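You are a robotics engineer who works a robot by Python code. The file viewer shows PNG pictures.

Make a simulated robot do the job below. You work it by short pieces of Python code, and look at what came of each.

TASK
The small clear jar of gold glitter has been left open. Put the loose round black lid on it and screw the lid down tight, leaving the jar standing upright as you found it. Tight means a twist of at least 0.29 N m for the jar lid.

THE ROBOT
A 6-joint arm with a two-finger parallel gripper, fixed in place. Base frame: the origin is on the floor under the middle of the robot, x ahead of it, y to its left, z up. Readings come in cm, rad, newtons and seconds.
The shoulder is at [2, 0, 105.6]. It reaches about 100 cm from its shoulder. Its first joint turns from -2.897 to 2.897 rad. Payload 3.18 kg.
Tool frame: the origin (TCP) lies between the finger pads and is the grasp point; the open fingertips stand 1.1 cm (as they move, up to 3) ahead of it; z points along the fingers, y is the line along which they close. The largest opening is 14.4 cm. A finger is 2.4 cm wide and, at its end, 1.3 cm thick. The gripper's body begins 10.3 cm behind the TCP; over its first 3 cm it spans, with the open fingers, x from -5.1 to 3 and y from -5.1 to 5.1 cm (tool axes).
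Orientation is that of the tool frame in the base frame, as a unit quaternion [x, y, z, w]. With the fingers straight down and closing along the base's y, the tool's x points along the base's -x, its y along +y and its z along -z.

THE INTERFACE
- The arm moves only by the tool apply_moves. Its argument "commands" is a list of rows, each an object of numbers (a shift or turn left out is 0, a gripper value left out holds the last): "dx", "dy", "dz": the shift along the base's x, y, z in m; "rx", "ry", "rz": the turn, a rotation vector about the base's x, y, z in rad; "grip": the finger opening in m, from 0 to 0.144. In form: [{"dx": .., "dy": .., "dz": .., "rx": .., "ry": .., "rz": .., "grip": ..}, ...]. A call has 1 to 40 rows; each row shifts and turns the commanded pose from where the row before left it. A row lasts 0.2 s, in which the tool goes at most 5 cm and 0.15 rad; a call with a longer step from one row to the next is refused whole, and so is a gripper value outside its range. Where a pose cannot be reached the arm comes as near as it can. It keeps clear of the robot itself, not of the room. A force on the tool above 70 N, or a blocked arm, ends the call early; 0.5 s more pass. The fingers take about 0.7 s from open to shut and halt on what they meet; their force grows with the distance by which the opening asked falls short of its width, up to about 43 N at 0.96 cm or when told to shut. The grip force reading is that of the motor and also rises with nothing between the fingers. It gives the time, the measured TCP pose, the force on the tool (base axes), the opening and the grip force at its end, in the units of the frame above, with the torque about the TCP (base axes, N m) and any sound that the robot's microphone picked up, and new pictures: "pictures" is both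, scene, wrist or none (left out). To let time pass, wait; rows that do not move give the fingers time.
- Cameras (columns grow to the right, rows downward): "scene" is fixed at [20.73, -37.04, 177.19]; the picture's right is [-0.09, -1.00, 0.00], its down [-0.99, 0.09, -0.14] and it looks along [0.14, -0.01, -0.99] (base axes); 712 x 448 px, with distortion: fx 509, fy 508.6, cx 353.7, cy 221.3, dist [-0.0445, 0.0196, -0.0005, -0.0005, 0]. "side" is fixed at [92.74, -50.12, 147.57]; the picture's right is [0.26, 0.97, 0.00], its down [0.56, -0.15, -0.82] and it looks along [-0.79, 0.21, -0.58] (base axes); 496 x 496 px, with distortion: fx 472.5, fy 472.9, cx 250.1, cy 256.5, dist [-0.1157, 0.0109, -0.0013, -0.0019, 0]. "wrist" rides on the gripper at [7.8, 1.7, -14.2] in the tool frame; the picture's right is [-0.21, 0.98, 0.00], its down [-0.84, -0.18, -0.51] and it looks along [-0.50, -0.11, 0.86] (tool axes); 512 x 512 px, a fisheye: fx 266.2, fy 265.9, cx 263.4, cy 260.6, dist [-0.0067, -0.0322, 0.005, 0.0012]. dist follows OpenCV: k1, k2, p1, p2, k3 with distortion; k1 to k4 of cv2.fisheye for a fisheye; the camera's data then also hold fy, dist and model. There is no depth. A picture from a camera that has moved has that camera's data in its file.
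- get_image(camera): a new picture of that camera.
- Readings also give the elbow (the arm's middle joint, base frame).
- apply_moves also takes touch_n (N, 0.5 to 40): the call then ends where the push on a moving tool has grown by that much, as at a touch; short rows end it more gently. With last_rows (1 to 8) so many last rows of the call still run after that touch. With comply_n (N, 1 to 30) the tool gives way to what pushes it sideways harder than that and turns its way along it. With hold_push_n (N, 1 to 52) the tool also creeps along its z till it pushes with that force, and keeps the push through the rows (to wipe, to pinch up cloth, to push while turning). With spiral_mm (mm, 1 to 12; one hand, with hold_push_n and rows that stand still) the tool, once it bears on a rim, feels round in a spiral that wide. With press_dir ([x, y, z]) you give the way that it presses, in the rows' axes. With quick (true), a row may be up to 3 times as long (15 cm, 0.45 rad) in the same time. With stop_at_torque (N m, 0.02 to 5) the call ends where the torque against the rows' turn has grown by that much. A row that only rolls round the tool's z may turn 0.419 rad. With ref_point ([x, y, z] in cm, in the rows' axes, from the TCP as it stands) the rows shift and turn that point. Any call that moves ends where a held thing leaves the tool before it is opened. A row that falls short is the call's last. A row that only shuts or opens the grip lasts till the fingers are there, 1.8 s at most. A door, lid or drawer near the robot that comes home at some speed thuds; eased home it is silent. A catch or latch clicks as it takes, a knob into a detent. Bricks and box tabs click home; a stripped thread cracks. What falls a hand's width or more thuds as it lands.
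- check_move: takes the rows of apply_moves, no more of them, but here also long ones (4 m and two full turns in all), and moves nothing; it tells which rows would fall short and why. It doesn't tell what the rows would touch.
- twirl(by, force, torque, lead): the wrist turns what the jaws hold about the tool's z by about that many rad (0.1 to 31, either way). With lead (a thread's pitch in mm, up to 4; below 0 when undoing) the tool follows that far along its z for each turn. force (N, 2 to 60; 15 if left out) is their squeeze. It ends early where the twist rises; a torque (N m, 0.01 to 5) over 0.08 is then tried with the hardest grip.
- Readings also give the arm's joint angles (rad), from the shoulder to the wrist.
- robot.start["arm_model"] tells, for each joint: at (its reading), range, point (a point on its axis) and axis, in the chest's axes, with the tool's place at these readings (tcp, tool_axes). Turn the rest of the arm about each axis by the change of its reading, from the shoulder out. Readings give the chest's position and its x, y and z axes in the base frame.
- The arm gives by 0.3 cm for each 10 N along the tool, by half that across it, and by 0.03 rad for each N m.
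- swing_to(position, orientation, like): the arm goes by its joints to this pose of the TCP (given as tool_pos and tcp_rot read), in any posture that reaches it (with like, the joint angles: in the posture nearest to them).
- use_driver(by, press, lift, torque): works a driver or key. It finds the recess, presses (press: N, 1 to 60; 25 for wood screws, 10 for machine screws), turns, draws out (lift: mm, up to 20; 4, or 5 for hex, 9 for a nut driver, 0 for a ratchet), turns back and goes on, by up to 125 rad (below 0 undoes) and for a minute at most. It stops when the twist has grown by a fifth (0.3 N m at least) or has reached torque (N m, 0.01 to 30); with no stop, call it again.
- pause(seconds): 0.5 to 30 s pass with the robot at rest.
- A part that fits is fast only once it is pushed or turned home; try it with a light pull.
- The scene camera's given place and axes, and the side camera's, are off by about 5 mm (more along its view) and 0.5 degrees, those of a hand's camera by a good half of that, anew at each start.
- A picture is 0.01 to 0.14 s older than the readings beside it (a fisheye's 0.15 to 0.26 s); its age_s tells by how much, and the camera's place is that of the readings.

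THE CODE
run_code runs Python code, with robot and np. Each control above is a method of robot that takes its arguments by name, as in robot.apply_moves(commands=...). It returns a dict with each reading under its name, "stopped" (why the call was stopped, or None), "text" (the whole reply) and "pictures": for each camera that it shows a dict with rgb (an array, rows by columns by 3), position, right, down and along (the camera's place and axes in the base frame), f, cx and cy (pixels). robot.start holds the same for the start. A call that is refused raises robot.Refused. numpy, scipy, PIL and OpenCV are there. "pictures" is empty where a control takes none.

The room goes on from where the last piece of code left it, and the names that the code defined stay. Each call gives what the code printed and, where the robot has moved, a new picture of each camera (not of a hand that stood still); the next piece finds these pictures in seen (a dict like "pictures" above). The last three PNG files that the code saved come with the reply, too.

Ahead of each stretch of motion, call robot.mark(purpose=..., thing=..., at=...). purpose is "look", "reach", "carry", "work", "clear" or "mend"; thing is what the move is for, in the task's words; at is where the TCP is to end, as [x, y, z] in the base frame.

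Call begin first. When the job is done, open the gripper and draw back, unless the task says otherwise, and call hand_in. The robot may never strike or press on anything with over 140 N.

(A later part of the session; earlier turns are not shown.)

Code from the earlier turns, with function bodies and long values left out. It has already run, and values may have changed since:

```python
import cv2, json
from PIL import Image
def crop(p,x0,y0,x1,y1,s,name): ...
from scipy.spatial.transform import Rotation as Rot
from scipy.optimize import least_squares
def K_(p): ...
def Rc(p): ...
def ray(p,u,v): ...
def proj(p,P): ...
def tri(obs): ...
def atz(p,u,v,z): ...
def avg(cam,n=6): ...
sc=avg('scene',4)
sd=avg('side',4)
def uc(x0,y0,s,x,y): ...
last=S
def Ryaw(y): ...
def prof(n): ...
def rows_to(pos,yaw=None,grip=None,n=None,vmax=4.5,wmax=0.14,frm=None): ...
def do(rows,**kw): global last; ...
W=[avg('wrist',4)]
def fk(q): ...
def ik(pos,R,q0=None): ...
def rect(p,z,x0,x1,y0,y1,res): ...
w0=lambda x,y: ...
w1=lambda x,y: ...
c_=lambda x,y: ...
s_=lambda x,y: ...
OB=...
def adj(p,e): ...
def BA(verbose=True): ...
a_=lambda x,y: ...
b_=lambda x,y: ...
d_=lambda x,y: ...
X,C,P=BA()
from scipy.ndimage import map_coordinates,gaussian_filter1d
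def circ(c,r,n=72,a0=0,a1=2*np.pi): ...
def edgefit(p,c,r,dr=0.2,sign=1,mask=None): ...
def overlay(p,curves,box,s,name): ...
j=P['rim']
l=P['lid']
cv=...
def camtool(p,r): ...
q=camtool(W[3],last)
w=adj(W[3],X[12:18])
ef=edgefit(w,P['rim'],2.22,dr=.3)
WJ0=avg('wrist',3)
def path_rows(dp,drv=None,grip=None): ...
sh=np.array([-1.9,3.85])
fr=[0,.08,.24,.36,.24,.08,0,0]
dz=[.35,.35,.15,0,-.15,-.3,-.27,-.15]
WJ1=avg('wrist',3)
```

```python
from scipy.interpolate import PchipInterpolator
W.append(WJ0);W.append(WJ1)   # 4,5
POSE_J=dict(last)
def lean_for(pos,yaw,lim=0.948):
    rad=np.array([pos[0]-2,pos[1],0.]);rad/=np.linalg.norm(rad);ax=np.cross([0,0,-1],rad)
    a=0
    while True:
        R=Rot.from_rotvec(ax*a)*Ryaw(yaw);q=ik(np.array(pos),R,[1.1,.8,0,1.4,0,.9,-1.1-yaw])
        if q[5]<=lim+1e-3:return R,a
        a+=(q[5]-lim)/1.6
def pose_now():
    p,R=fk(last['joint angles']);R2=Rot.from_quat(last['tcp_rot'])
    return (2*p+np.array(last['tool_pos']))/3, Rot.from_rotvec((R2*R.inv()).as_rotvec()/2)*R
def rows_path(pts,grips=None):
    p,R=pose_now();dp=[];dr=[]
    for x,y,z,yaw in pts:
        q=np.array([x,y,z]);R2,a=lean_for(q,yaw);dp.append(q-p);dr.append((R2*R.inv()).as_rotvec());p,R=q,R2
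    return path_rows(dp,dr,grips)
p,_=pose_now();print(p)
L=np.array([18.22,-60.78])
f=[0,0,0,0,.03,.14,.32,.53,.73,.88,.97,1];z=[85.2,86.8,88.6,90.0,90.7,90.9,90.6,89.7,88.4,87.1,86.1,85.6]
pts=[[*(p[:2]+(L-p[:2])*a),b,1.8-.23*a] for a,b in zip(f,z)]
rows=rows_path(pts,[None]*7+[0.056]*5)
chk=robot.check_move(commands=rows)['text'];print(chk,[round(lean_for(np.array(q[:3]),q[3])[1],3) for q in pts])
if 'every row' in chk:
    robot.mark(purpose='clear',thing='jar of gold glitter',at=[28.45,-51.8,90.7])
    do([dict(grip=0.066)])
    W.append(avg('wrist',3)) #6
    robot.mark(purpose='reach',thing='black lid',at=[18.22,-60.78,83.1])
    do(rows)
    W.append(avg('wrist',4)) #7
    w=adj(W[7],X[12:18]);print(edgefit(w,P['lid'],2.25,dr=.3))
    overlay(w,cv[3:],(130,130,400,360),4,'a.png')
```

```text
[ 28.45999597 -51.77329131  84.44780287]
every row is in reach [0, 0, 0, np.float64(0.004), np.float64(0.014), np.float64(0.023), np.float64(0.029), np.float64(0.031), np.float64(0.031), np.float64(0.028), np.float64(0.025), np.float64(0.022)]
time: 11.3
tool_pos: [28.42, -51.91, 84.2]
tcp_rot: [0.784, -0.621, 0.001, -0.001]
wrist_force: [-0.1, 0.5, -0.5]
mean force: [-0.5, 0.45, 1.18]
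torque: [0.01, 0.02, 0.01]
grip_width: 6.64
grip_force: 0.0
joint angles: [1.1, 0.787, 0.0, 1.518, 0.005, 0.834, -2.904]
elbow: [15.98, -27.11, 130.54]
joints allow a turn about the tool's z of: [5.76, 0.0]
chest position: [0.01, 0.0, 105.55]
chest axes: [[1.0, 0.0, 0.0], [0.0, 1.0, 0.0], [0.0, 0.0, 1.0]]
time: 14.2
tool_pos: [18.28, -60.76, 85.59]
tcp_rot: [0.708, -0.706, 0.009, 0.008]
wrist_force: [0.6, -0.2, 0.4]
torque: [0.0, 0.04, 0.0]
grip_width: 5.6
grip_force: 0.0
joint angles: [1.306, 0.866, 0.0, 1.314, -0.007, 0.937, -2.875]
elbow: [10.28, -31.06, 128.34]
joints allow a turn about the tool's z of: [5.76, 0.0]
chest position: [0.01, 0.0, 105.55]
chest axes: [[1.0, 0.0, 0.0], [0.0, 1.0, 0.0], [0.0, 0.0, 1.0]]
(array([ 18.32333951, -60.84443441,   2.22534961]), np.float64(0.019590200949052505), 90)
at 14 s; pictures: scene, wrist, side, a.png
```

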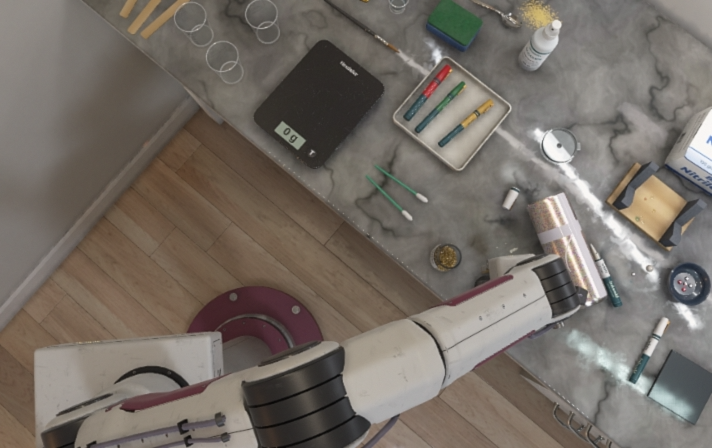

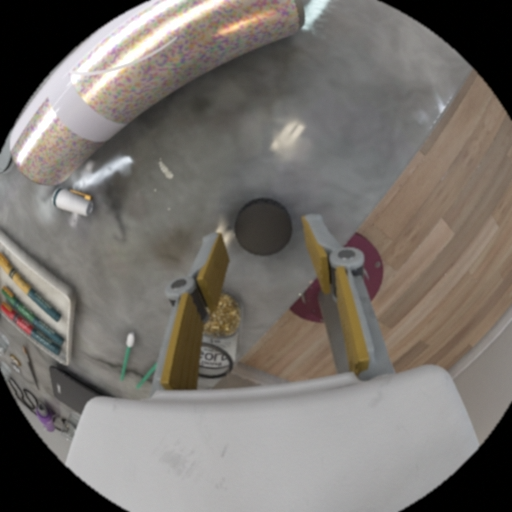

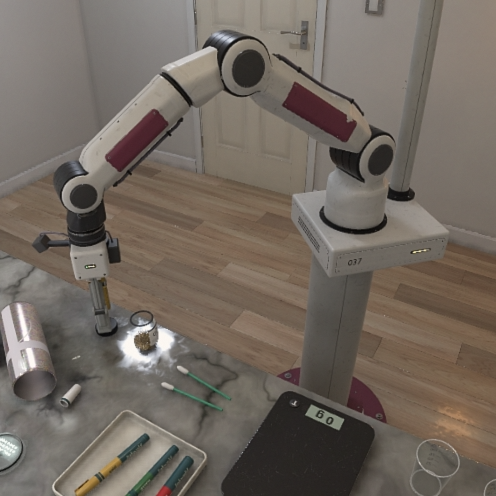

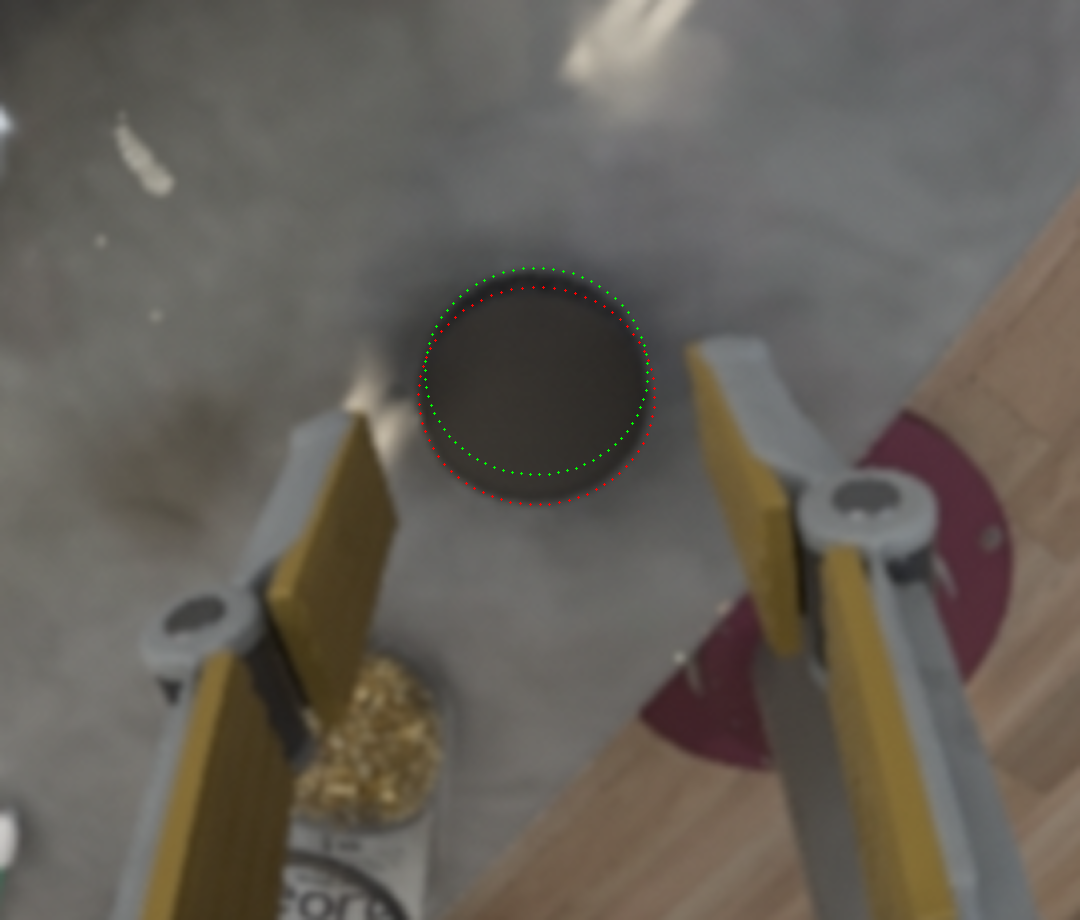

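```python
from scipy.ndimage import gaussian_filter
def patch(p,c,h,res=.04):
    n=int(round(h/res));g=np.arange(-n,n+1)*res;Xg,Yg=np.meshgrid(g,g,indexing='ij')
    uv=proj(p,np.c_[c[0]+Xg.ravel(),c[1]+Yg.ravel(),np.full(Xg.size,c[2])])
    im=np.dstack([map_coordinates(p['rgb'][...,k].astype(float),[uv[:,1],uv[:,0]],order=3).reshape(Xg.shape) for k in range(3)])
    return im.astype(np.float32)
def match(n,ref,i,h):
    c=atz(C[ref],*OB[n][ref],P[n][2]);p=adj(W[i],X[12:18]);uv=proj(p,c)[0]
    if not(6<uv[0]<505 and 6<uv[1]<385):return
    T=patch(C[ref],c,h);I=patch(p,c,h+.6);m=cv2.matchTemplate(I,T,cv2.TM_CCOEFF_NORMED)
    a,b=np.unravel_index(m.argmax(),m.shape)
    if m.max()<.8 or min(a,b)<1 or max(a,b)>29:return
    sp=lambda l,c,r:.5*(l-r)/(l-2*c+r)
    d=(np.array([a+sp(*m[a-1:a+2,b]),b+sp(*m[a,b-1:b+2])])-15)*.04
    return proj(p,c+np.r_[d,0])[0]
for n,h in dict(s1=.36,s2=.36,chip=1.0,Bhead=1.2,Atail=.6,Btail=.6,yelb=.8,yel=.8,red=.8).items():
    for i in(1,3,4,5,6,7):
        if i in OB[n]:continue
        uv=match(n,2,i,h)
        if uv is not None:OB[n][i]=tuple(uv)
    print(n,list(OB[n]))
def ringuv(p,c):
    o=edgefit(p,c,2.22,dr=.3)[0];o=edgefit(p,[o[0],o[1],c[2]],o[2],dr=.2)[0];return tuple(proj(p,[o[0],o[1],c[2]])[0]),o
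for i in(1,2,3):
    OB['rim'][i],o=ringuv(adj(W[i],X[12:18]),P['rim']);print(i,o)
for i in(4,5,6):print(i,ringuv(adj(W[i],X[12:18]),P['rim'] if i==4 else [28.45,-51.55,86.79]))
OB['lid'][7]=uc(130,130,4,536,396)
e_=lambda x,y:uc(130,130,4,x,y)
# pad corners: (sign x, y, which z)
FG=[(1,-3.31,0,uc(150,200,5,320,170)),(-1,-3.31,0,uc(150,200,5,366,312)),(1,3.31,0,uc(150,200,5,795,76)),(-1,3.31,0,uc(150,200,5,817,232)),
(1,-3.31,1,uc(150,200,5,213,411)),(-1,-3.31,1,uc(150,200,5,284,568)),(1,3.31,1,uc(150,200,5,910,278)),(-1,3.31,1,uc(150,200,5,918,464)),
(1,-2.8,2,e_(364,412)),(-1,-2.8,2,e_(399,522)),(1,2.8,2,e_(685,345)),(1,2.8,3,e_(762,511)),(-1,2.8,3,e_(779,656)),(1,-2.8,3,e_(290,596)),
(1,-7.19,4,w0(943,400)),(-1,-7.19,4,w0(1020,565)),(-1,-7.19,5,w0(848,908))]
CT=dict(W[1]);az=np.radians(12.05);tl=np.arcsin(.507)
CT['position']=np.array([7.77,1.66,-14.2]);CT['right']=np.array([-np.sin(az),np.cos(az),0]);CT['along']=np.array([-np.cos(az)*np.sin(tl),-np.sin(az)*np.sin(tl),np.cos(tl)]);CT['down']=np.cross(CT['along'],CT['right'])
def BA2(verbose=True):
    names=list(OB);nW=len(W);o=22+6*nW
    def cams(x):
        C={'sc':adj(sc,x[0:6]),'sd':adj(sd,x[6:12])}
        for i,w in enumerate(W):C[i]=adj(w,x[12:18]+x[22+6*i:28+6*i])
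        return C
    C=cams(np.zeros(o))
    x0=np.r_[np.zeros(18),1.2,2.8,1.1,5,np.zeros(6*nW),np.concatenate([tri([(C[c],uv) for c,uv in OB[n].items()])[0] for n in names])]
    sg=np.r_[[.5,.5,.8,.009,.009,.009]*2,.25,.25,.35,.005,.005,.005];sv=np.tile([.06]*3+[.002]*3,nW)
    by={c:([i for i,n in enumerate(names) if c in OB[n]],np.array([OB[n][c] for n in names if c in OB[n]])) for c in C}
    def f(x):
        C=cams(x);r=[x[:18]/sg,[(x[18]-1.2)/.05,(x[19]-2.8)/.2,(x[20]-1.1)/.06],x[22:o]/sv];Q=x[o:].reshape(-1,3)
        ct=adj(CT,x[12:18]);zs=[x[19],x[19]-x[21],x[19]+.08,x[19]+.08-x[21],x[20],x[20]-x[21]]
        r.append(((proj(ct,[[a*x[18],y,zs[k]] for a,y,k,uv in FG])-np.array([g[3] for g in FG]))/.8).ravel())
        for c,(ii,uv) in by.items():
            if ii:r.append(((proj(C[c],Q[ii])-uv)/.4).ravel())
        return np.concatenate(r)
    s=least_squares(f,x0,loss='soft_l1',f_scale=2,x_scale='jac');x=s.x
    sd_=np.sqrt(np.diag(np.linalg.inv(s.jac.T@s.jac)));P={n:x[o+3*i:o+3+3*i] for i,n in enumerate(names)};C=cams(x)
    print('cost',s.cost,len(s.fun)-len(x));print(x[:18].reshape(3,6).round(3),x[18:22],sd_[12:22].round(3));print(x[22:o].reshape(-1,6).round(3));print(s.fun[21+6*nW:21+6*nW+2*len(FG)].round(1))
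    for i,n in enumerate(names):print(n,P[n].round(2),sd_[o+3*i:o+3+3*i].round(2),[round(float(np.linalg.norm(proj(C[c],P[n])[0]-uv)),1) for c,uv in OB[n].items()])
    return x,C,P
np.set_printoptions(suppress=True,linewidth=160)
X,C,P=BA2()
```

```text
s1 ['sc', 2, 1, 3, 4, 5, 6, 7]
s2 ['sc', 2, 1, 3, 4, 5, 6, 7]
chip ['sc', 'sd', 1, 2, 3, 4, 5, 6, 7]
Bhead ['sc', 'sd', 0, 2, 1, 5, 6, 7]
Atail ['sc', 'sd', 1, 0, 2, 5, 6]
Btail ['sc', 'sd', 1, 0, 2, 3, 4, 5, 6, 7]
yelb ['sc', 'sd', 1, 0, 2, 3, 4, 5, 7]
yel ['sc', 'sd', 1, 0, 2, 3, 4, 5, 6, 7]
red ['sc', 'sd', 1, 0, 2, 3, 4, 5, 6, 7]
1 [ 30.34636193 -55.49693446   2.20424724]
2 [ 30.40718211 -55.38423967   2.24374978]
3 [ 30.37302782 -55.2738552    2.26671788]
4 ((np.float64(264.0372260958244), np.float64(283.53956209411473)), array([ 30.44726986, -55.19619094,   2.27000749]))
5 ((np.float64(264.05016448554795), np.float64(283.5446981125619)), array([ 28.44713264, -51.5083064 ,   2.26372177]))
6 ((np.float64(264.3260653131797), np.float64(284.6414511842243)), array([ 28.40184545, -51.62623583,   2.26265971]))
cost 101.37289294546646 210
[[-0.322  0.075  1.687  0.015  0.008 -0.003]
 [-0.463  0.457  0.586  0.002 -0.002 -0.   ]
 [-0.081 -0.083  0.572 -0.008 -0.001 -0.002]] [1.12377789 2.65070808 1.08245495 5.65318   ] [0.039 0.058 0.09  0.002 0.002 0.002 0.016 0.08  0.058 0.057]
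[[ 0.001  0.002 -0.012 -0.     0.003 -0.002]
 [ 0.147  0.021 -0.026  0.001 -0.002 -0.   ]
 [-0.01  -0.124  0.023 -0.    -0.    -0.002]
 [-0.01  -0.038 -0.025 -0.001 -0.     0.001]
 [ 0.051 -0.068 -0.051 -0.001 -0.001  0.   ]
 [-0.022 -0.014 -0.013 -0.002 -0.001  0.002]
 [-0.044  0.038  0.022  0.001  0.     0.002]
 [-0.001  0.105  0.025  0.002  0.     0.001]]
[-0.6  0.4 -0.6 -0.2  1.8 -0.3  1.7 -1.9  3.3 -1.   3.5  1.5 -3.3  1.5 -1.2  1.7 -0.3 -0.9 -0.2 -0.2  1.8 -0.4 -2.5  0.2 -2.5  1.3  3.1 -0.3 -1.  -0.6 -1.8
 -1.   0.1 -0.2]
lid [ 18.41 -60.51  80.85] [0.05 0.06 0.13] [0.3, 0.7, 0.1, 0.3, 0.2]
rim [ 30.41 -55.18  86.46] [0.04 0.05 0.11] [0.3, 0.5, 0.2, 0.2, 0.0]
chip [ 24.86 -66.55  79.72] [0.05 0.06 0.13] [0.3, 0.5, 0.4, 0.3, 0.1, 0.2, 0.2, 0.1, 0.1]
Ahead [ 33.19 -47.19  80.12] [0.06 0.06 0.12] [0.3, 0.1, 0.1, 0.4]
Bhead [ 36.3  -50.33  80.21] [0.05 0.06 0.11] [0.4, 0.5, 0.3, 0.0, 0.5, 0.1, 0.1, 0.2]
Atail [ 41.64 -40.14  79.8 ] [0.06 0.07 0.11] [0.5, 0.3, 0.4, 0.4, 0.2, 0.1, 0.0]
Btail [ 43.52 -42.    79.84] [0.06 0.07 0.11] [0.6, 0.3, 0.3, 0.5, 0.4, 0.2, 0.3, 0.2, 0.1, 0.2]
T [ 46.65 -30.33  81.53] [0.07 0.08 0.11] [0.5, 0.2, 0.3, 0.6, 0.0]
d1 [ 49.2  -29.44  81.3 ] [0.07 0.09 0.11] [0.2, 0.3, 0.2, 0.6, 0.4]
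d2 [ 47.42 -27.67  81.32] [0.07 0.09 0.11] [0.2, 0.6, 0.3, 0.5, 0.4]
yel [ 49.44 -59.56  80.85] [0.08 0.06 0.11] [0.3, 0.3, 0.1, 1.0, 0.1, 0.2, 0.2, 0.2, 0.3, 0.2]
yelb [ 51.68 -62.65  80.8 ] [0.08 0.06 0.12] [0.5, 0.5, 0.8, 0.4, 0.1, 0.2, 0.2, 0.7, 0.1]
red [ 56.05 -53.07  81.04] [0.09 0.07 0.12] [0.3, 0.8, 0.5, 1.8, 0.1, 0.2, 0.3, 0.4, 0.2, 0.3]
brush [ 67.44 -46.98  80.19] [0.13 0.09 0.14] [0.8, 0.4, 0.6, 0.1]
compact [ 44.13 -77.91  80.19] [0.14 0.16 0.24] [0.3, 0.3]
s1 [ 26.25 -65.27  79.69] [0.05 0.06 0.13] [0.2, 0.2, 0.1, 0.1, 0.1, 0.1, 0.1, 0.1]
s2 [ 25.62 -63.49  79.7 ] [0.05 0.05 0.12] [0.1, 0.2, 0.1, 0.0, 0.0, 0.1, 0.1, 0.1]
at 14 s; pictures: none, as the robot has not moved
```

```python
def BA2(extra=None):
    names=list(OB);nW=len(W);o=24+6*nW
    def cams(x):
        C={'sc':adj(sc,x[0:6]),'sd':adj(sd,x[6:12])}
        for i,w in enumerate(W):C[i]=adj(w,x[12:18]+x[24+6*i:30+6*i])
        return C
    C=cams(np.zeros(o))
    x0=np.r_[np.zeros(18),1.2,2.8,1.1,5,0,0,np.zeros(6*nW),np.concatenate([tri([(C[c],uv) for c,uv in OB[n].items()])[0] for n in names])]
    sg=np.r_[[.5,.5,.8,.009,.009,.009]*2,.2,.2,.3,.005,.005,.005];sv=np.tile([.07]*3+[.002]*3,nW)
    by={c:([i for i,n in enumerate(names) if c in OB[n]],np.array([OB[n][c] for n in names if c in OB[n]])) for c in C}
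    def f(x):
        C=cams(x);r=[x[:18]/sg,[(x[18]-1.15)/.1,(x[19]-2.8)/.2,(x[20]-1.1)/.1,x[22]/.1,x[23]/.3],x[24:o]/sv];Q=x[o:].reshape(-1,3)
        ct=adj(CT,x[12:18]);zs=[x[19],x[19]-x[21],x[19]+.08,x[19]+.08-x[21],x[20],x[20]-x[21]]
        r.append(((proj(ct,[[a*x[18],y+np.sign(y)*x[22+k%2],zs[k]] for a,y,k,uv in FG])-np.array([g[3] for g in FG]))/.8).ravel())
        for c,(ii,uv) in by.items():
            if ii:r.append(((proj(C[c],Q[ii])-uv)/.4).ravel())
        return np.concatenate(r)
    s=least_squares(f,x0,loss='soft_l1',f_scale=2,x_scale='jac');x=s.x
    sd_=np.sqrt(np.diag(np.linalg.inv(s.jac.T@s.jac)));P={n:x[o+3*i:o+3+3*i] for i,n in enumerate(names)};C=cams(x)
    print('cost',s.cost,len(s.fun)-len(x));print(x[:18].reshape(3,6).round(3),x[18:24],sd_[12:24].round(3));print(x[24:o].reshape(-1,6).round(3));print(s.fun[23+6*nW:23+6*nW+2*len(FG)].round(1))
    for i,n in enumerate(names):
        if n in('lid','rim','chip','s1','Atail'):print(n,P[n].round(2),sd_[o+3*i:o+3+3*i].round(2),[round(float(np.linalg.norm(proj(C[c],P[n])[0]-uv)),1) for c,uv in OB[n].items()])
    return x,C,P
X,C,P=BA2()
ct=adj(CT,X[12:18])
def to_tool(c,Q):return Rc(ct).T@(Rc(c)@(np.array(Q)-c['position']))+ct['position']
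print('lid in tool',to_tool(C[7],P['lid']));p,R=pose_now();print(p,p+R.apply(to_tool(C[7],P['lid'])))
for i in(1,2,3):print(ringuv(C[i],P['rim'])[1])
print(ringuv(C[6],[28.45,-51.55,P['rim'][2]])[1])
```

```text
cost 62.096406936045966 210
[[-0.262  0.134  0.861  0.015  0.007  0.001]
 [-0.49   0.14  -0.042  0.001 -0.     0.004]
 [-0.077 -0.181  0.07  -0.006 -0.003  0.002]] [1.16116332 2.7929875  1.05325741 5.71556571 0.04401576 0.25900475] [0.035 0.065 0.139 0.002 0.002 0.002 0.017 0.105 0.088 0.068 0.034 0.034]
[[-0.002  0.031 -0.011  0.     0.002 -0.002]
 [ 0.049  0.061 -0.029  0.001 -0.001  0.   ]
 [ 0.023 -0.081  0.027 -0.001 -0.    -0.002]
 [-0.007 -0.039 -0.009 -0.    -0.     0.001]
 [ 0.054 -0.07  -0.036 -0.001 -0.001  0.   ]
 [-0.001  0.003  0.003 -0.001 -0.001  0.002]
 [-0.025  0.06   0.04   0.001 -0.     0.002]
 [-0.013  0.043  0.012  0.001  0.     0.001]]
[ 0.1  0.5 -0.2 -0.1  0.2  0.9 -0.1 -0.9  0.1 -1.5  0.1  0.6 -1.1  0.9  0.5  0.6  0.1 -0.7 -0.   0.   0.5  0.7  0.2 -0.5 -0.3  0.1 -0.7 -0.5  0.8 -0.  -0.1
 -0.3 -0.8 -0.1]
lid [ 18.33 -60.82  81.1 ] [0.05 0.08 0.15] [0.3, 0.8, 0.1, 0.3, 0.2]
rim [ 30.38 -55.42  86.75] [0.04 0.07 0.14] [0.3, 0.5, 0.3, 0.1, 0.0]
chip [ 24.85 -66.87  79.96] [0.05 0.08 0.15] [0.3, 0.4, 0.3, 0.2, 0.1, 0.2, 0.2, 0.2, 0.0]
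Atail [ 41.62 -40.23  80.11] [0.06 0.08 0.14] [0.5, 0.4, 0.3, 0.5, 0.2, 0.1, 0.0]
s1 [ 26.25 -65.58  79.94] [0.05 0.08 0.15] [0.2, 0.1, 0.1, 0.1, 0.1, 0.1, 0.1, 0.1]
lid in tool [ 0.09959289 -0.00158433  4.46667084]
[ 18.31075788 -60.74428608  85.47063766] [ 18.31813262 -60.95392698  81.00778365]
[ 30.35757571 -55.39969516   2.18668611]
[ 30.37828687 -55.41499201   2.1989196 ]
[ 30.38115273 -55.42068785   2.20015086]
[ 28.42401969 -51.64859809   2.1992663 ]
at 14 s; pictures: none, as the robot has not moved
```

```python
def rows_to2(pos,yaw,n):
    p,R=pose_now();d=np.array(pos)-p;rv=(Ryaw(yaw)*R.inv()).as_rotvec()
    return path_rows([d*w for w in prof(n)],[rv*w for w in prof(n)])
robot.mark(purpose='reach',thing='black lid',at=[18.32,-60.92,83.05])
do(rows_to2([18.32,-60.92,83.05],1.57,4),touch_n=3)
W.append(avg('wrist',4)) #8
def tview(p):
    q=dict(ct);q['rgb']=p['rgb'];return q
print(pose_now()[0],(pose_now()[1]*Ryaw(1.57).inv()).as_rotvec())
lt=to_tool(adj(W[8],X[12:18]),P['lid']);print(lt)
ef=edgefit(tview(W[8]),lt,2.22,dr=.3,mask=lambda t,uv:np.cos(t)<-0.05);print(ef)
overlay(tview(W[8]),[(circ([0,0,lt[2]],2.25),(255,0,0)),(circ([0,0,lt[2]+1.13],2.25),(0,255,0))],(180,180,360,330),6,'a.png')
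```

```text
time: 15.7
tool_pos: [18.29, -60.99, 83.18]
tcp_rot: [-0.706, 0.708, -0.001, 0.001]
wrist_force: [0.3, 1.0, -0.9]
torque: [0.02, 0.01, -0.02]
grip_width: 5.6
grip_force: 0.1
joint angles: [1.311, 0.918, 0.0, 1.279, 0.002, 0.942, -2.878]
elbow: [10.62, -32.49, 126.61]
joints allow a turn about the tool's z of: [5.76, 0.0]
chest position: [0.01, 0.0, 105.55]
chest axes: [[1.0, 0.0, 0.0], [0.0, 1.0, 0.0], [0.0, 0.0, 1.0]]
[ 18.281413  -61.0128777  83.180955 ] [-0.00105927 -0.00255003 -0.00313705]
[-0.06239692 -0.11932195  1.99146924]
(array([-0.07825796, -0.12174042,  2.19939771]), np.float64(0.006542121651192723), 43)
at 16 s; pictures: scene, wrist, side, a.png
```

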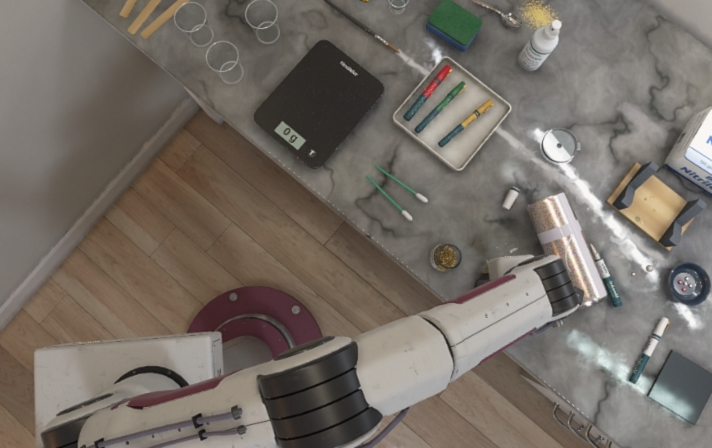

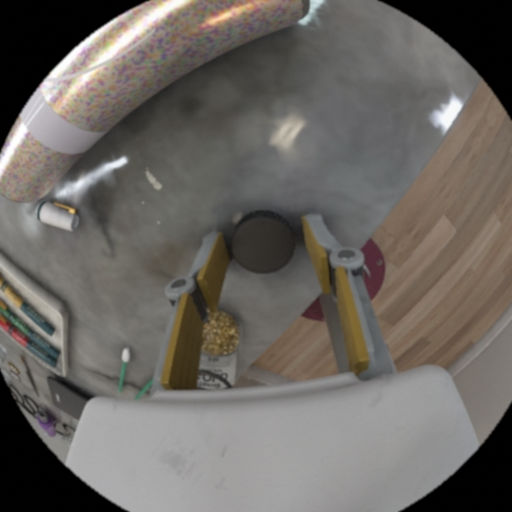

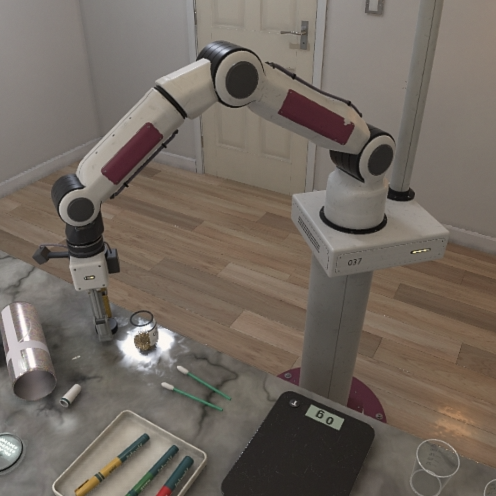

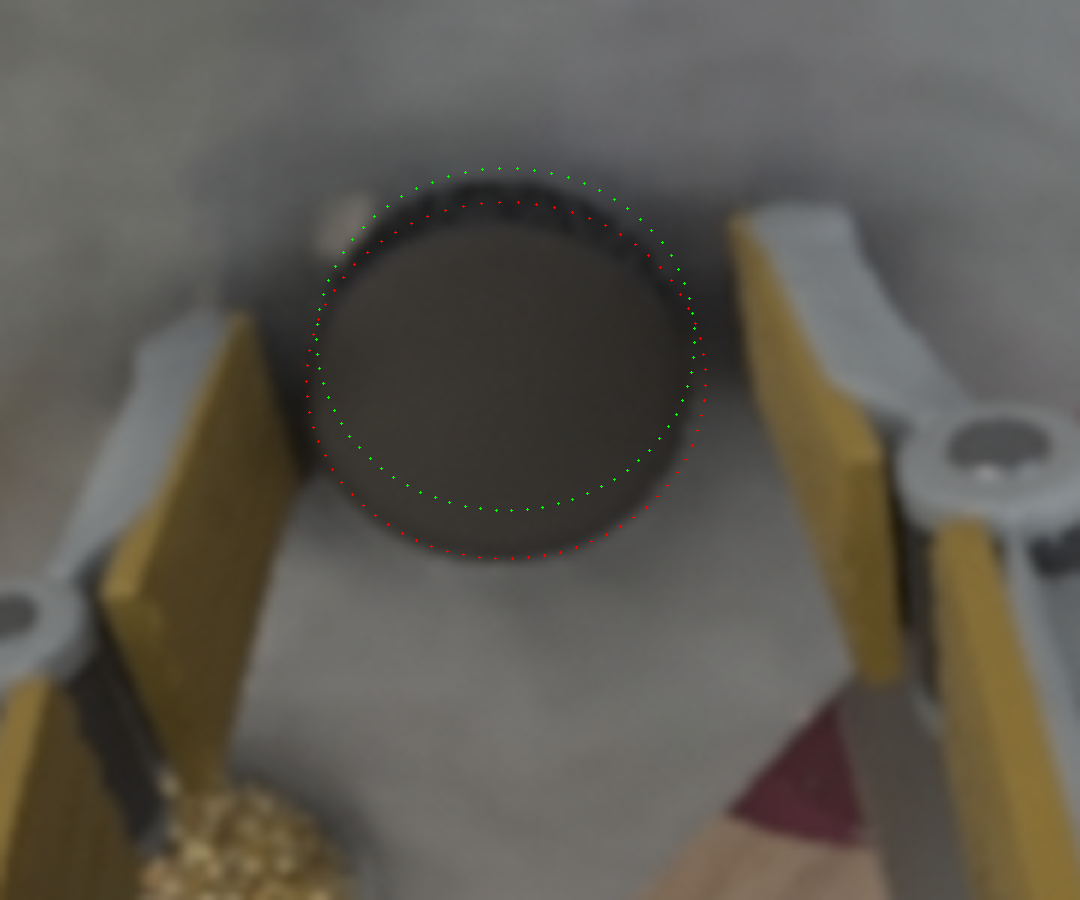

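```python
do([dict(dx=.001,dy=.0008,dz=-.0012),dict(grip=0.0)])
W.append(avg('wrist',4)) #9
print(pose_now()[0],(pose_now()[1]*Ryaw(1.57).inv()).as_rotvec())
lt=to_tool(adj(W[9],X[12:18]),P['lid']);print(lt)
ef=edgefit(tview(W[9]),lt,2.2,dr=.3,mask=lambda t,uv:np.cos(t)<-0.45);print(ef)
overlay(tview(W[9]),[(circ([0,0,lt[2]],2.2),(255,0,0)),(circ([0,0,lt[2]+1.13],2.2),(0,255,0))],(180,180,360,330),6,'a.png')
crop(avg('side',4),70,290,180,370,9,'b.png')
```

```text
time: 17.0
tool_pos: [18.33, -60.93, 83.08]
tcp_rot: [-0.706, 0.708, -0.001, 0.001]
wrist_force: [0.0, 0.4, -0.8]
torque: [-0.02, -0.01, 0.01]
grip_width: 4.35
grip_force: 42.4
joint angles: [1.309, 0.92, 0.0, 1.285, 0.002, 0.937, -2.878]
elbow: [10.73, -32.38, 126.34]
joints allow a turn about the tool's z of: [5.76, 0.0]
chest position: [0.01, 0.0, 105.55]
chest axes: [[1.0, 0.0, 0.0], [0.0, 1.0, 0.0], [0.0, 0.0, 1.0]]
[ 18.34629766 -60.86032025  82.94574383] [ 0.00038956 -0.00215841 -0.00214226]
[-0.11191699 -0.03156388  1.93279304]
(array([-0.18238451, -0.01265081,  2.21451443]), np.float64(0.006180210597118929), 31)
at 17 s; pictures: scene, wrist, side, a.png, b.png
```

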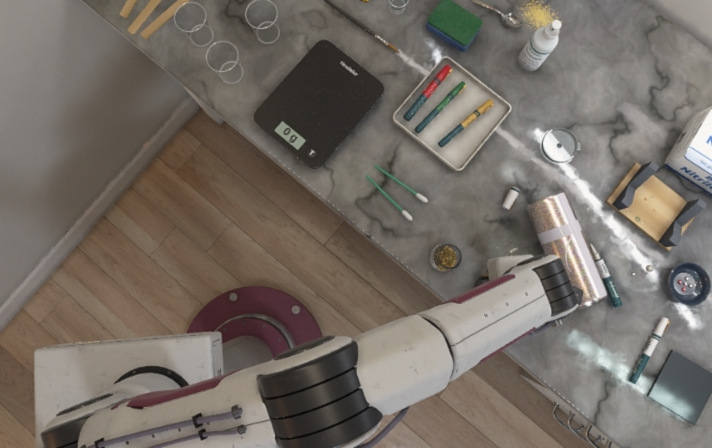

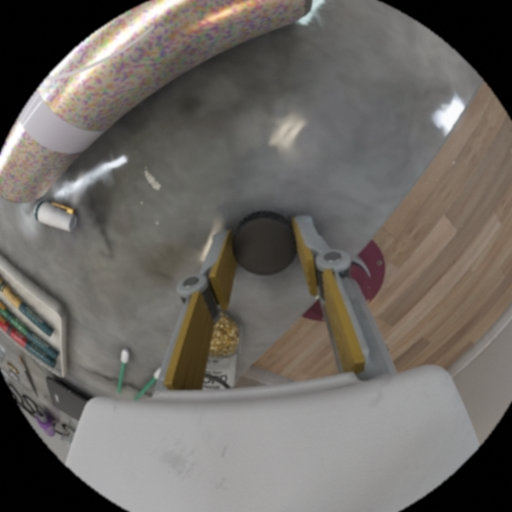

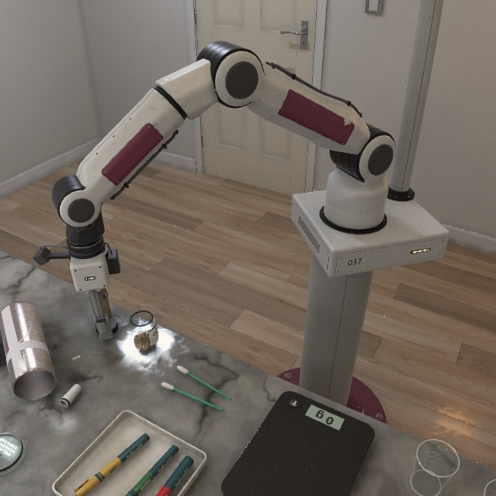

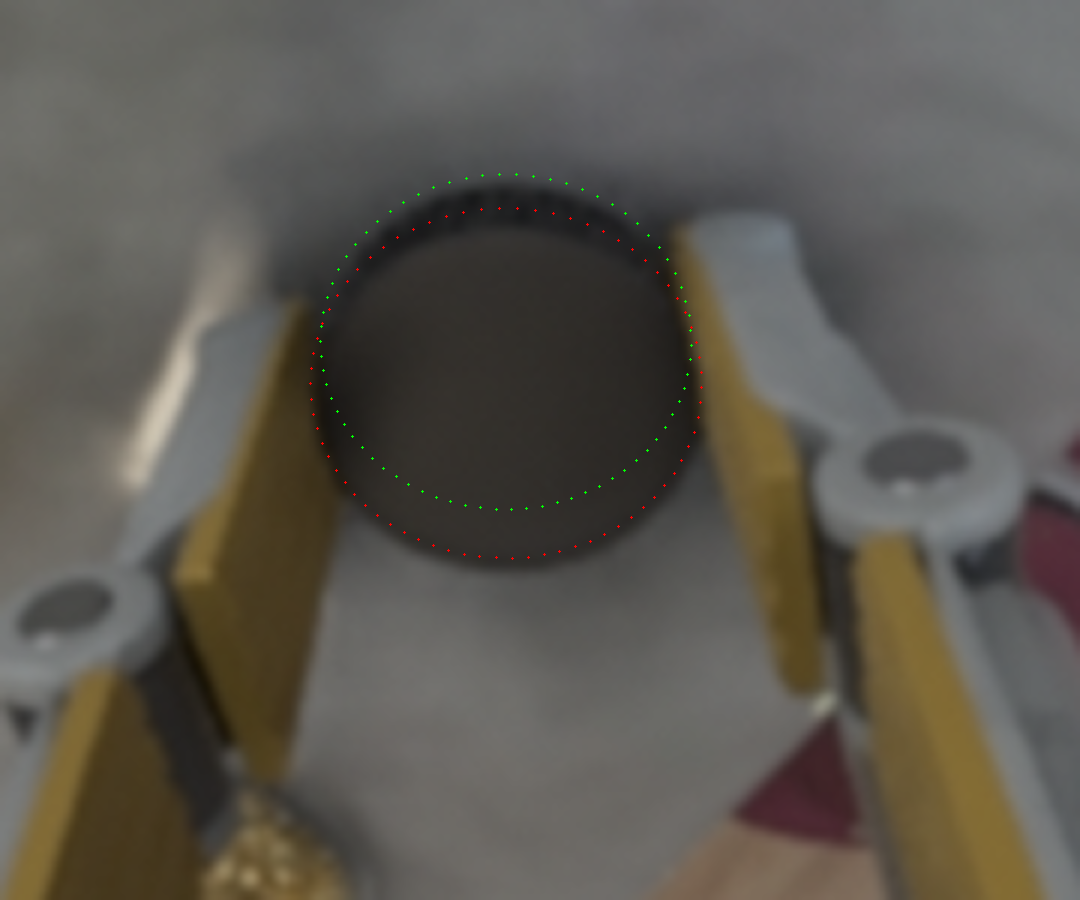

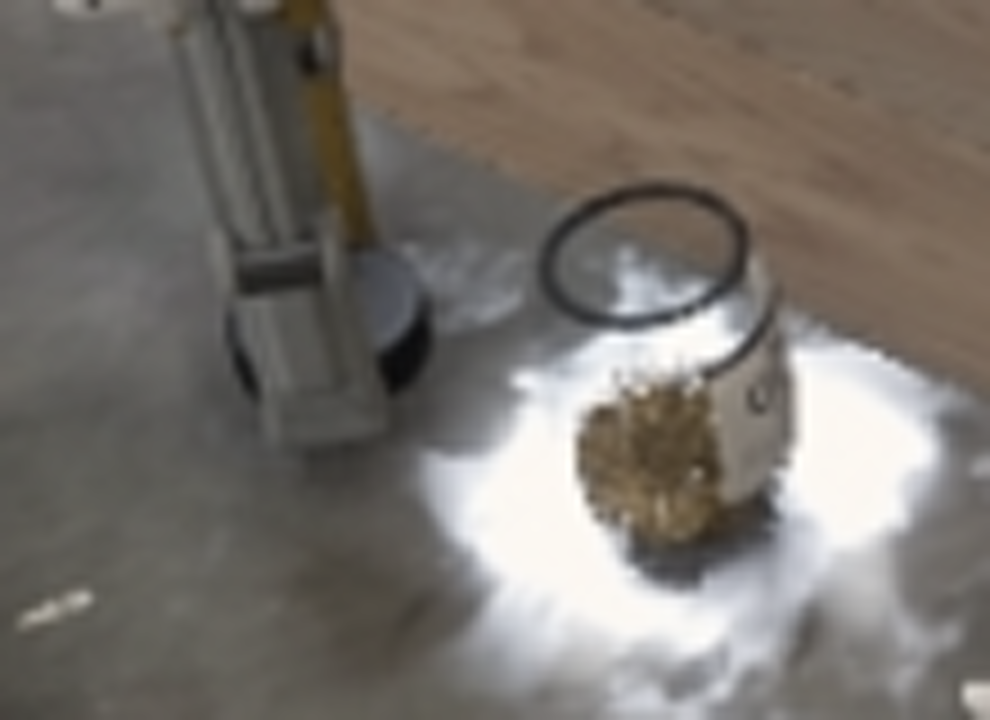

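```python
p,_=pose_now()
J=np.array([28.43,-51.65]);xt=Ryaw(1.78).apply([1,0,0])[:2]
T=J+0.18*xt;print(T)
f=[0,0,.04,.14,.30,.50,.70,.86,.96,1];z=[83.6,85.0,86.9,88.7,90.2,91.2,91.6,91.6,91.4,91.2]
pts=[[*(p[:2]+(T-p[:2])*a),b,1.57+.21*a] for a,b in zip(f,z)]
rows=rows_path(pts)
chk=robot.check_move(commands=rows)['text'];print(chk)
if 'every row' in chk:
    robot.mark(purpose='carry',thing='black lid',at=[float(T[0]),float(T[1]),89.6])
    do(rows)
    W.append(avg('wrist',4)) #10
    rt=to_tool(adj(W[10],X[12:18]),[*J,86.75]);print(rt)
    print('lid',edgefit(tview(W[10]),[-.18,0,1.93],2.2,dr=.3,mask=lambda t,uv:np.cos(t)<-0.45))
    overlay(adj(W[10],X[12:18]),[(circ([*J,86.75],2.2),(255,0,0))],(180,160,360,310),6,'a.png')
    crop(avg('side',4),90,270,200,370,9,'b.png')
    im=W[6]['rgb'][230:345,205:325].astype(float);im=np.clip((im-50)*2.6,0,255).astype(np.uint8)
    Image.fromarray(cv2.resize(im,None,fx=8,fy=8,interpolation=cv2.INTER_CUBIC)).save('c.png')
```

```text
[ 28.46738258 -51.82607539]
every row is in reach
time: 19.7
tool_pos: [28.4, -51.68, 91.35]
tcp_rot: [0.778, -0.629, 0.009, 0.005]
wrist_force: [0.0, 0.3, 0.3]
torque: [-0.01, 0.0, -0.01]
grip_width: 4.35
grip_force: 42.6
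joint angles: [1.1, 0.675, 0.0, 1.497, 0.0, 0.948, -2.882]
elbow: [14.24, -24.75, 134.02]
joints allow a turn about the tool's z of: [5.76, 0.0]
chest position: [0.01, 0.0, 105.55]
chest axes: [[1.0, 0.0, 0.0], [0.0, 1.0, 0.0], [0.0, 0.0, 1.0]]
[-0.10037309 -0.00019073  4.50543592]
lid (array([-0.20379609, -0.01555714,  2.18448498]), np.float64(0.011631163175954473), 31)
at 21 s; pictures: scene, wrist, side, a.png, b.png, c.png
```

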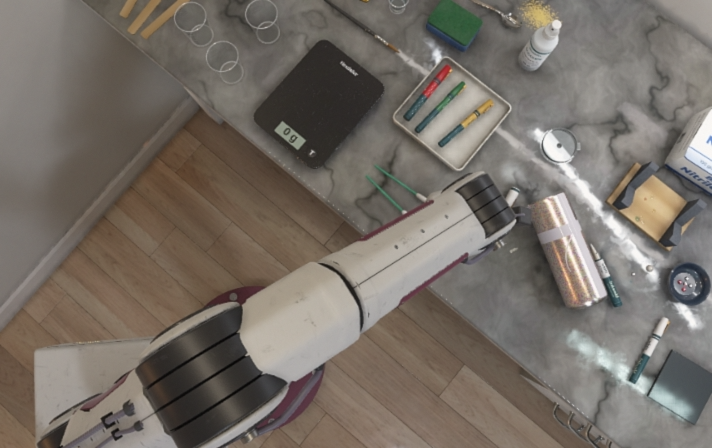

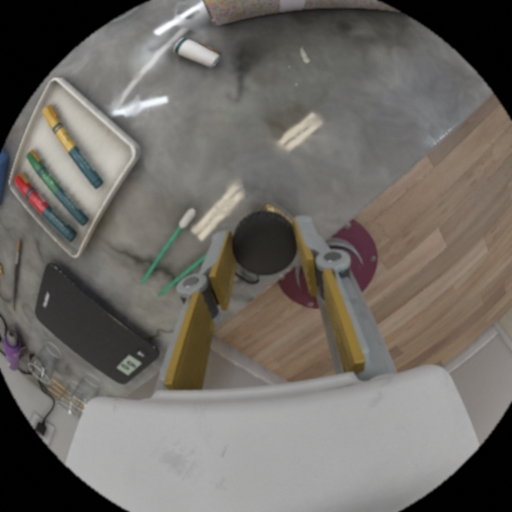

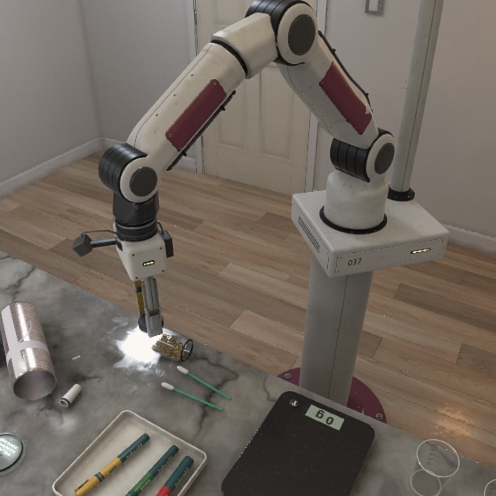

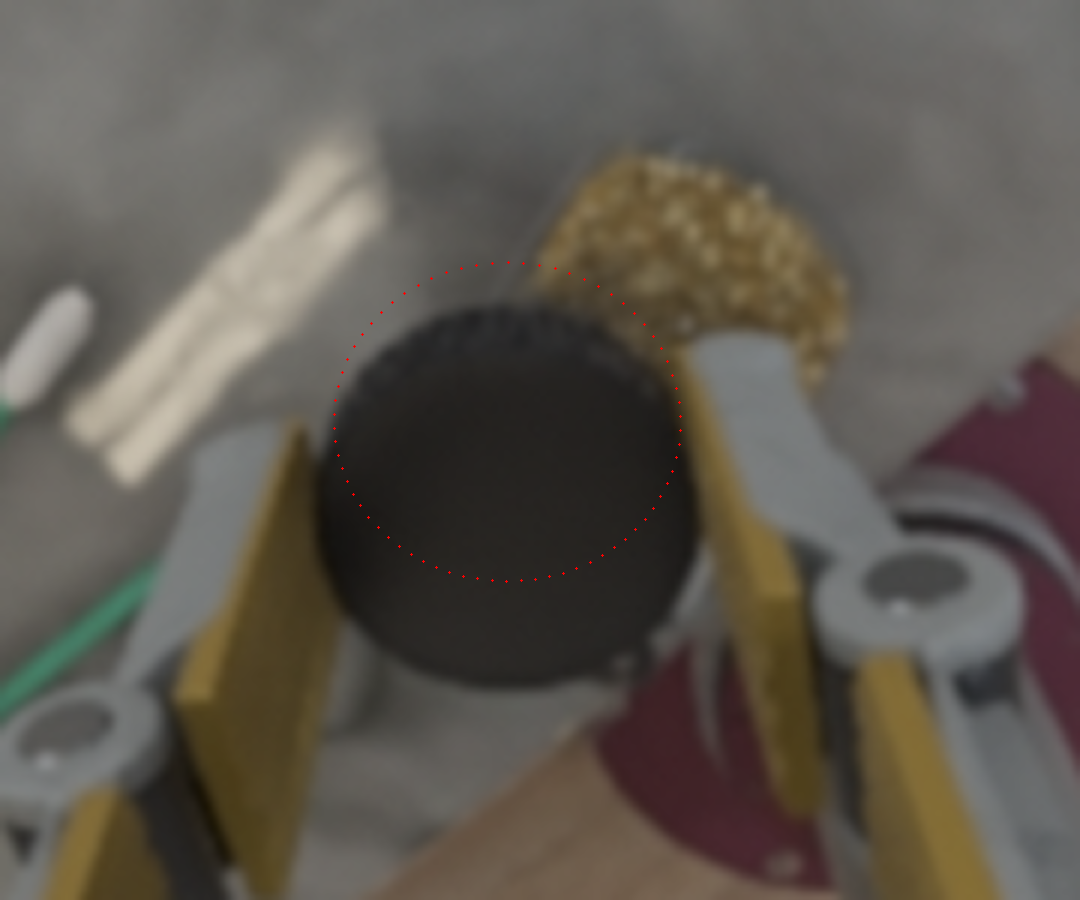

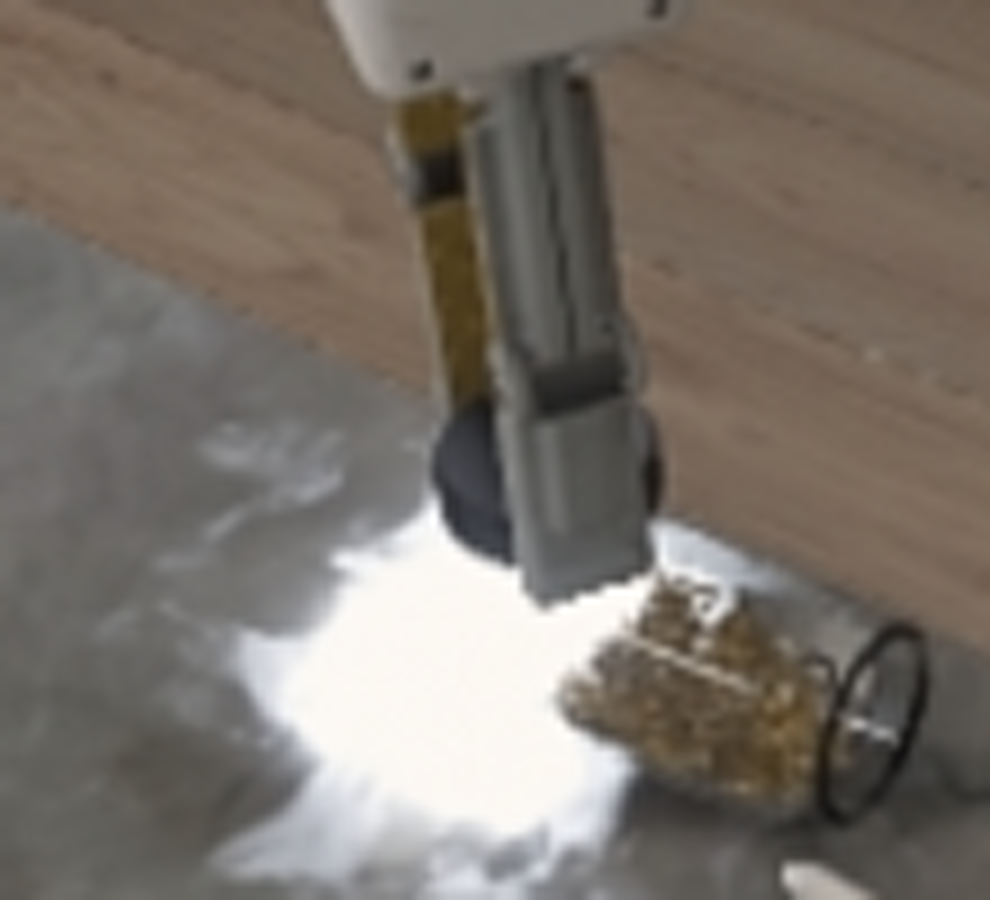

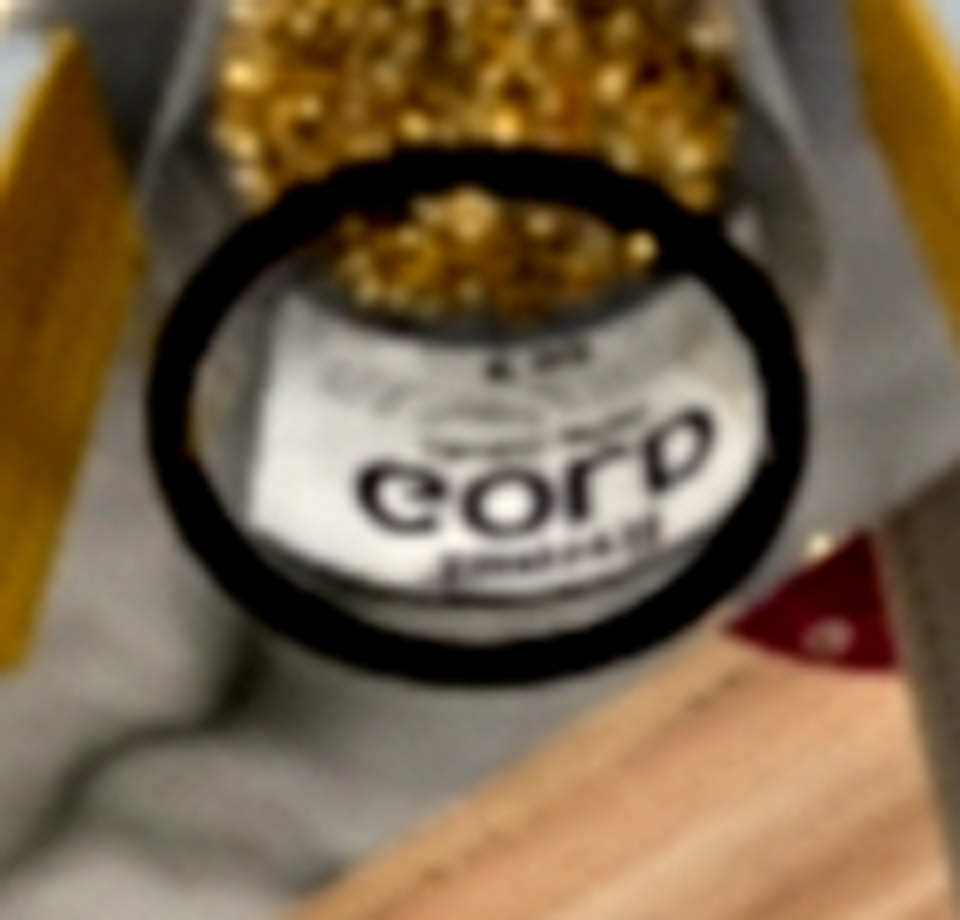

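```python
r1=robot.get_image(camera='side');print(r1['text'])
sdA=avg('side',4);wA=avg('wrist',4)
print(robot.get_image(camera='side')['text'])
def cr(p,x0,y0,x1,y1,s):return cv2.resize(np.ascontiguousarray(p['rgb'][y0:y1,x0:x1]),None,fx=s,fy=s,interpolation=cv2.INTER_CUBIC)
Image.fromarray(np.hstack([cr(seen['side'],125,305,225,395,7),cr(sdA,125,305,225,395,7)])).save('a.png')
Image.fromarray(np.hstack([cr(seen['wrist'],200,185,330,315,5),cr(wA,200,185,330,315,5)])).save('b.png')
print('ring before carry',atz(C['sd'],*uc(70,290,9,645,255),86.75))
print(np.round(pts,2));print(np.round([[r[k] for k in('dx','dy','dz','rx','ry','rz')] for r in rows],4))
```

```text
taken
taken
ring before carry [ 24.30548388 -53.34994566  86.75      ]
[[ 18.35 -60.86  83.6    1.57]
 [ 18.35 -60.86  85.     1.57]
 [ 18.75 -60.5   86.9    1.58]
 [ 19.76 -59.6   88.7    1.6 ]
 [ 21.38 -58.15  90.2    1.63]
 [ 23.41 -56.34  91.2    1.68]
 [ 25.43 -54.54  91.6    1.72]
 [ 27.05 -53.09  91.6    1.75]
 [ 28.06 -52.19  91.4    1.77]
 [ 28.47 -51.83  91.2    1.78]]
[[ 0.      0.      0.0065 -0.0017  0.0018  0.0021]
 [ 0.      0.      0.014  -0.0154 -0.0041  0.    ]
 [ 0.004   0.0036  0.019  -0.0177 -0.0048  0.0084]
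 [ 0.0101  0.009   0.018  -0.0119 -0.0034  0.021 ]
 [ 0.0162  0.0145  0.015  -0.0047 -0.0014  0.0336]
 [ 0.0202  0.0181  0.01    0.0023  0.0009  0.042 ]
 [ 0.0202  0.0181  0.004   0.0075  0.003   0.042 ]
 [ 0.0162  0.0145  0.      0.0085  0.0038  0.0336]
 [ 0.0101  0.009  -0.002   0.0071  0.0034  0.021 ]
 [ 0.004   0.0036 -0.002   0.0042  0.0021  0.0084]]
at 21 s; pictures: a.png, b.png
```

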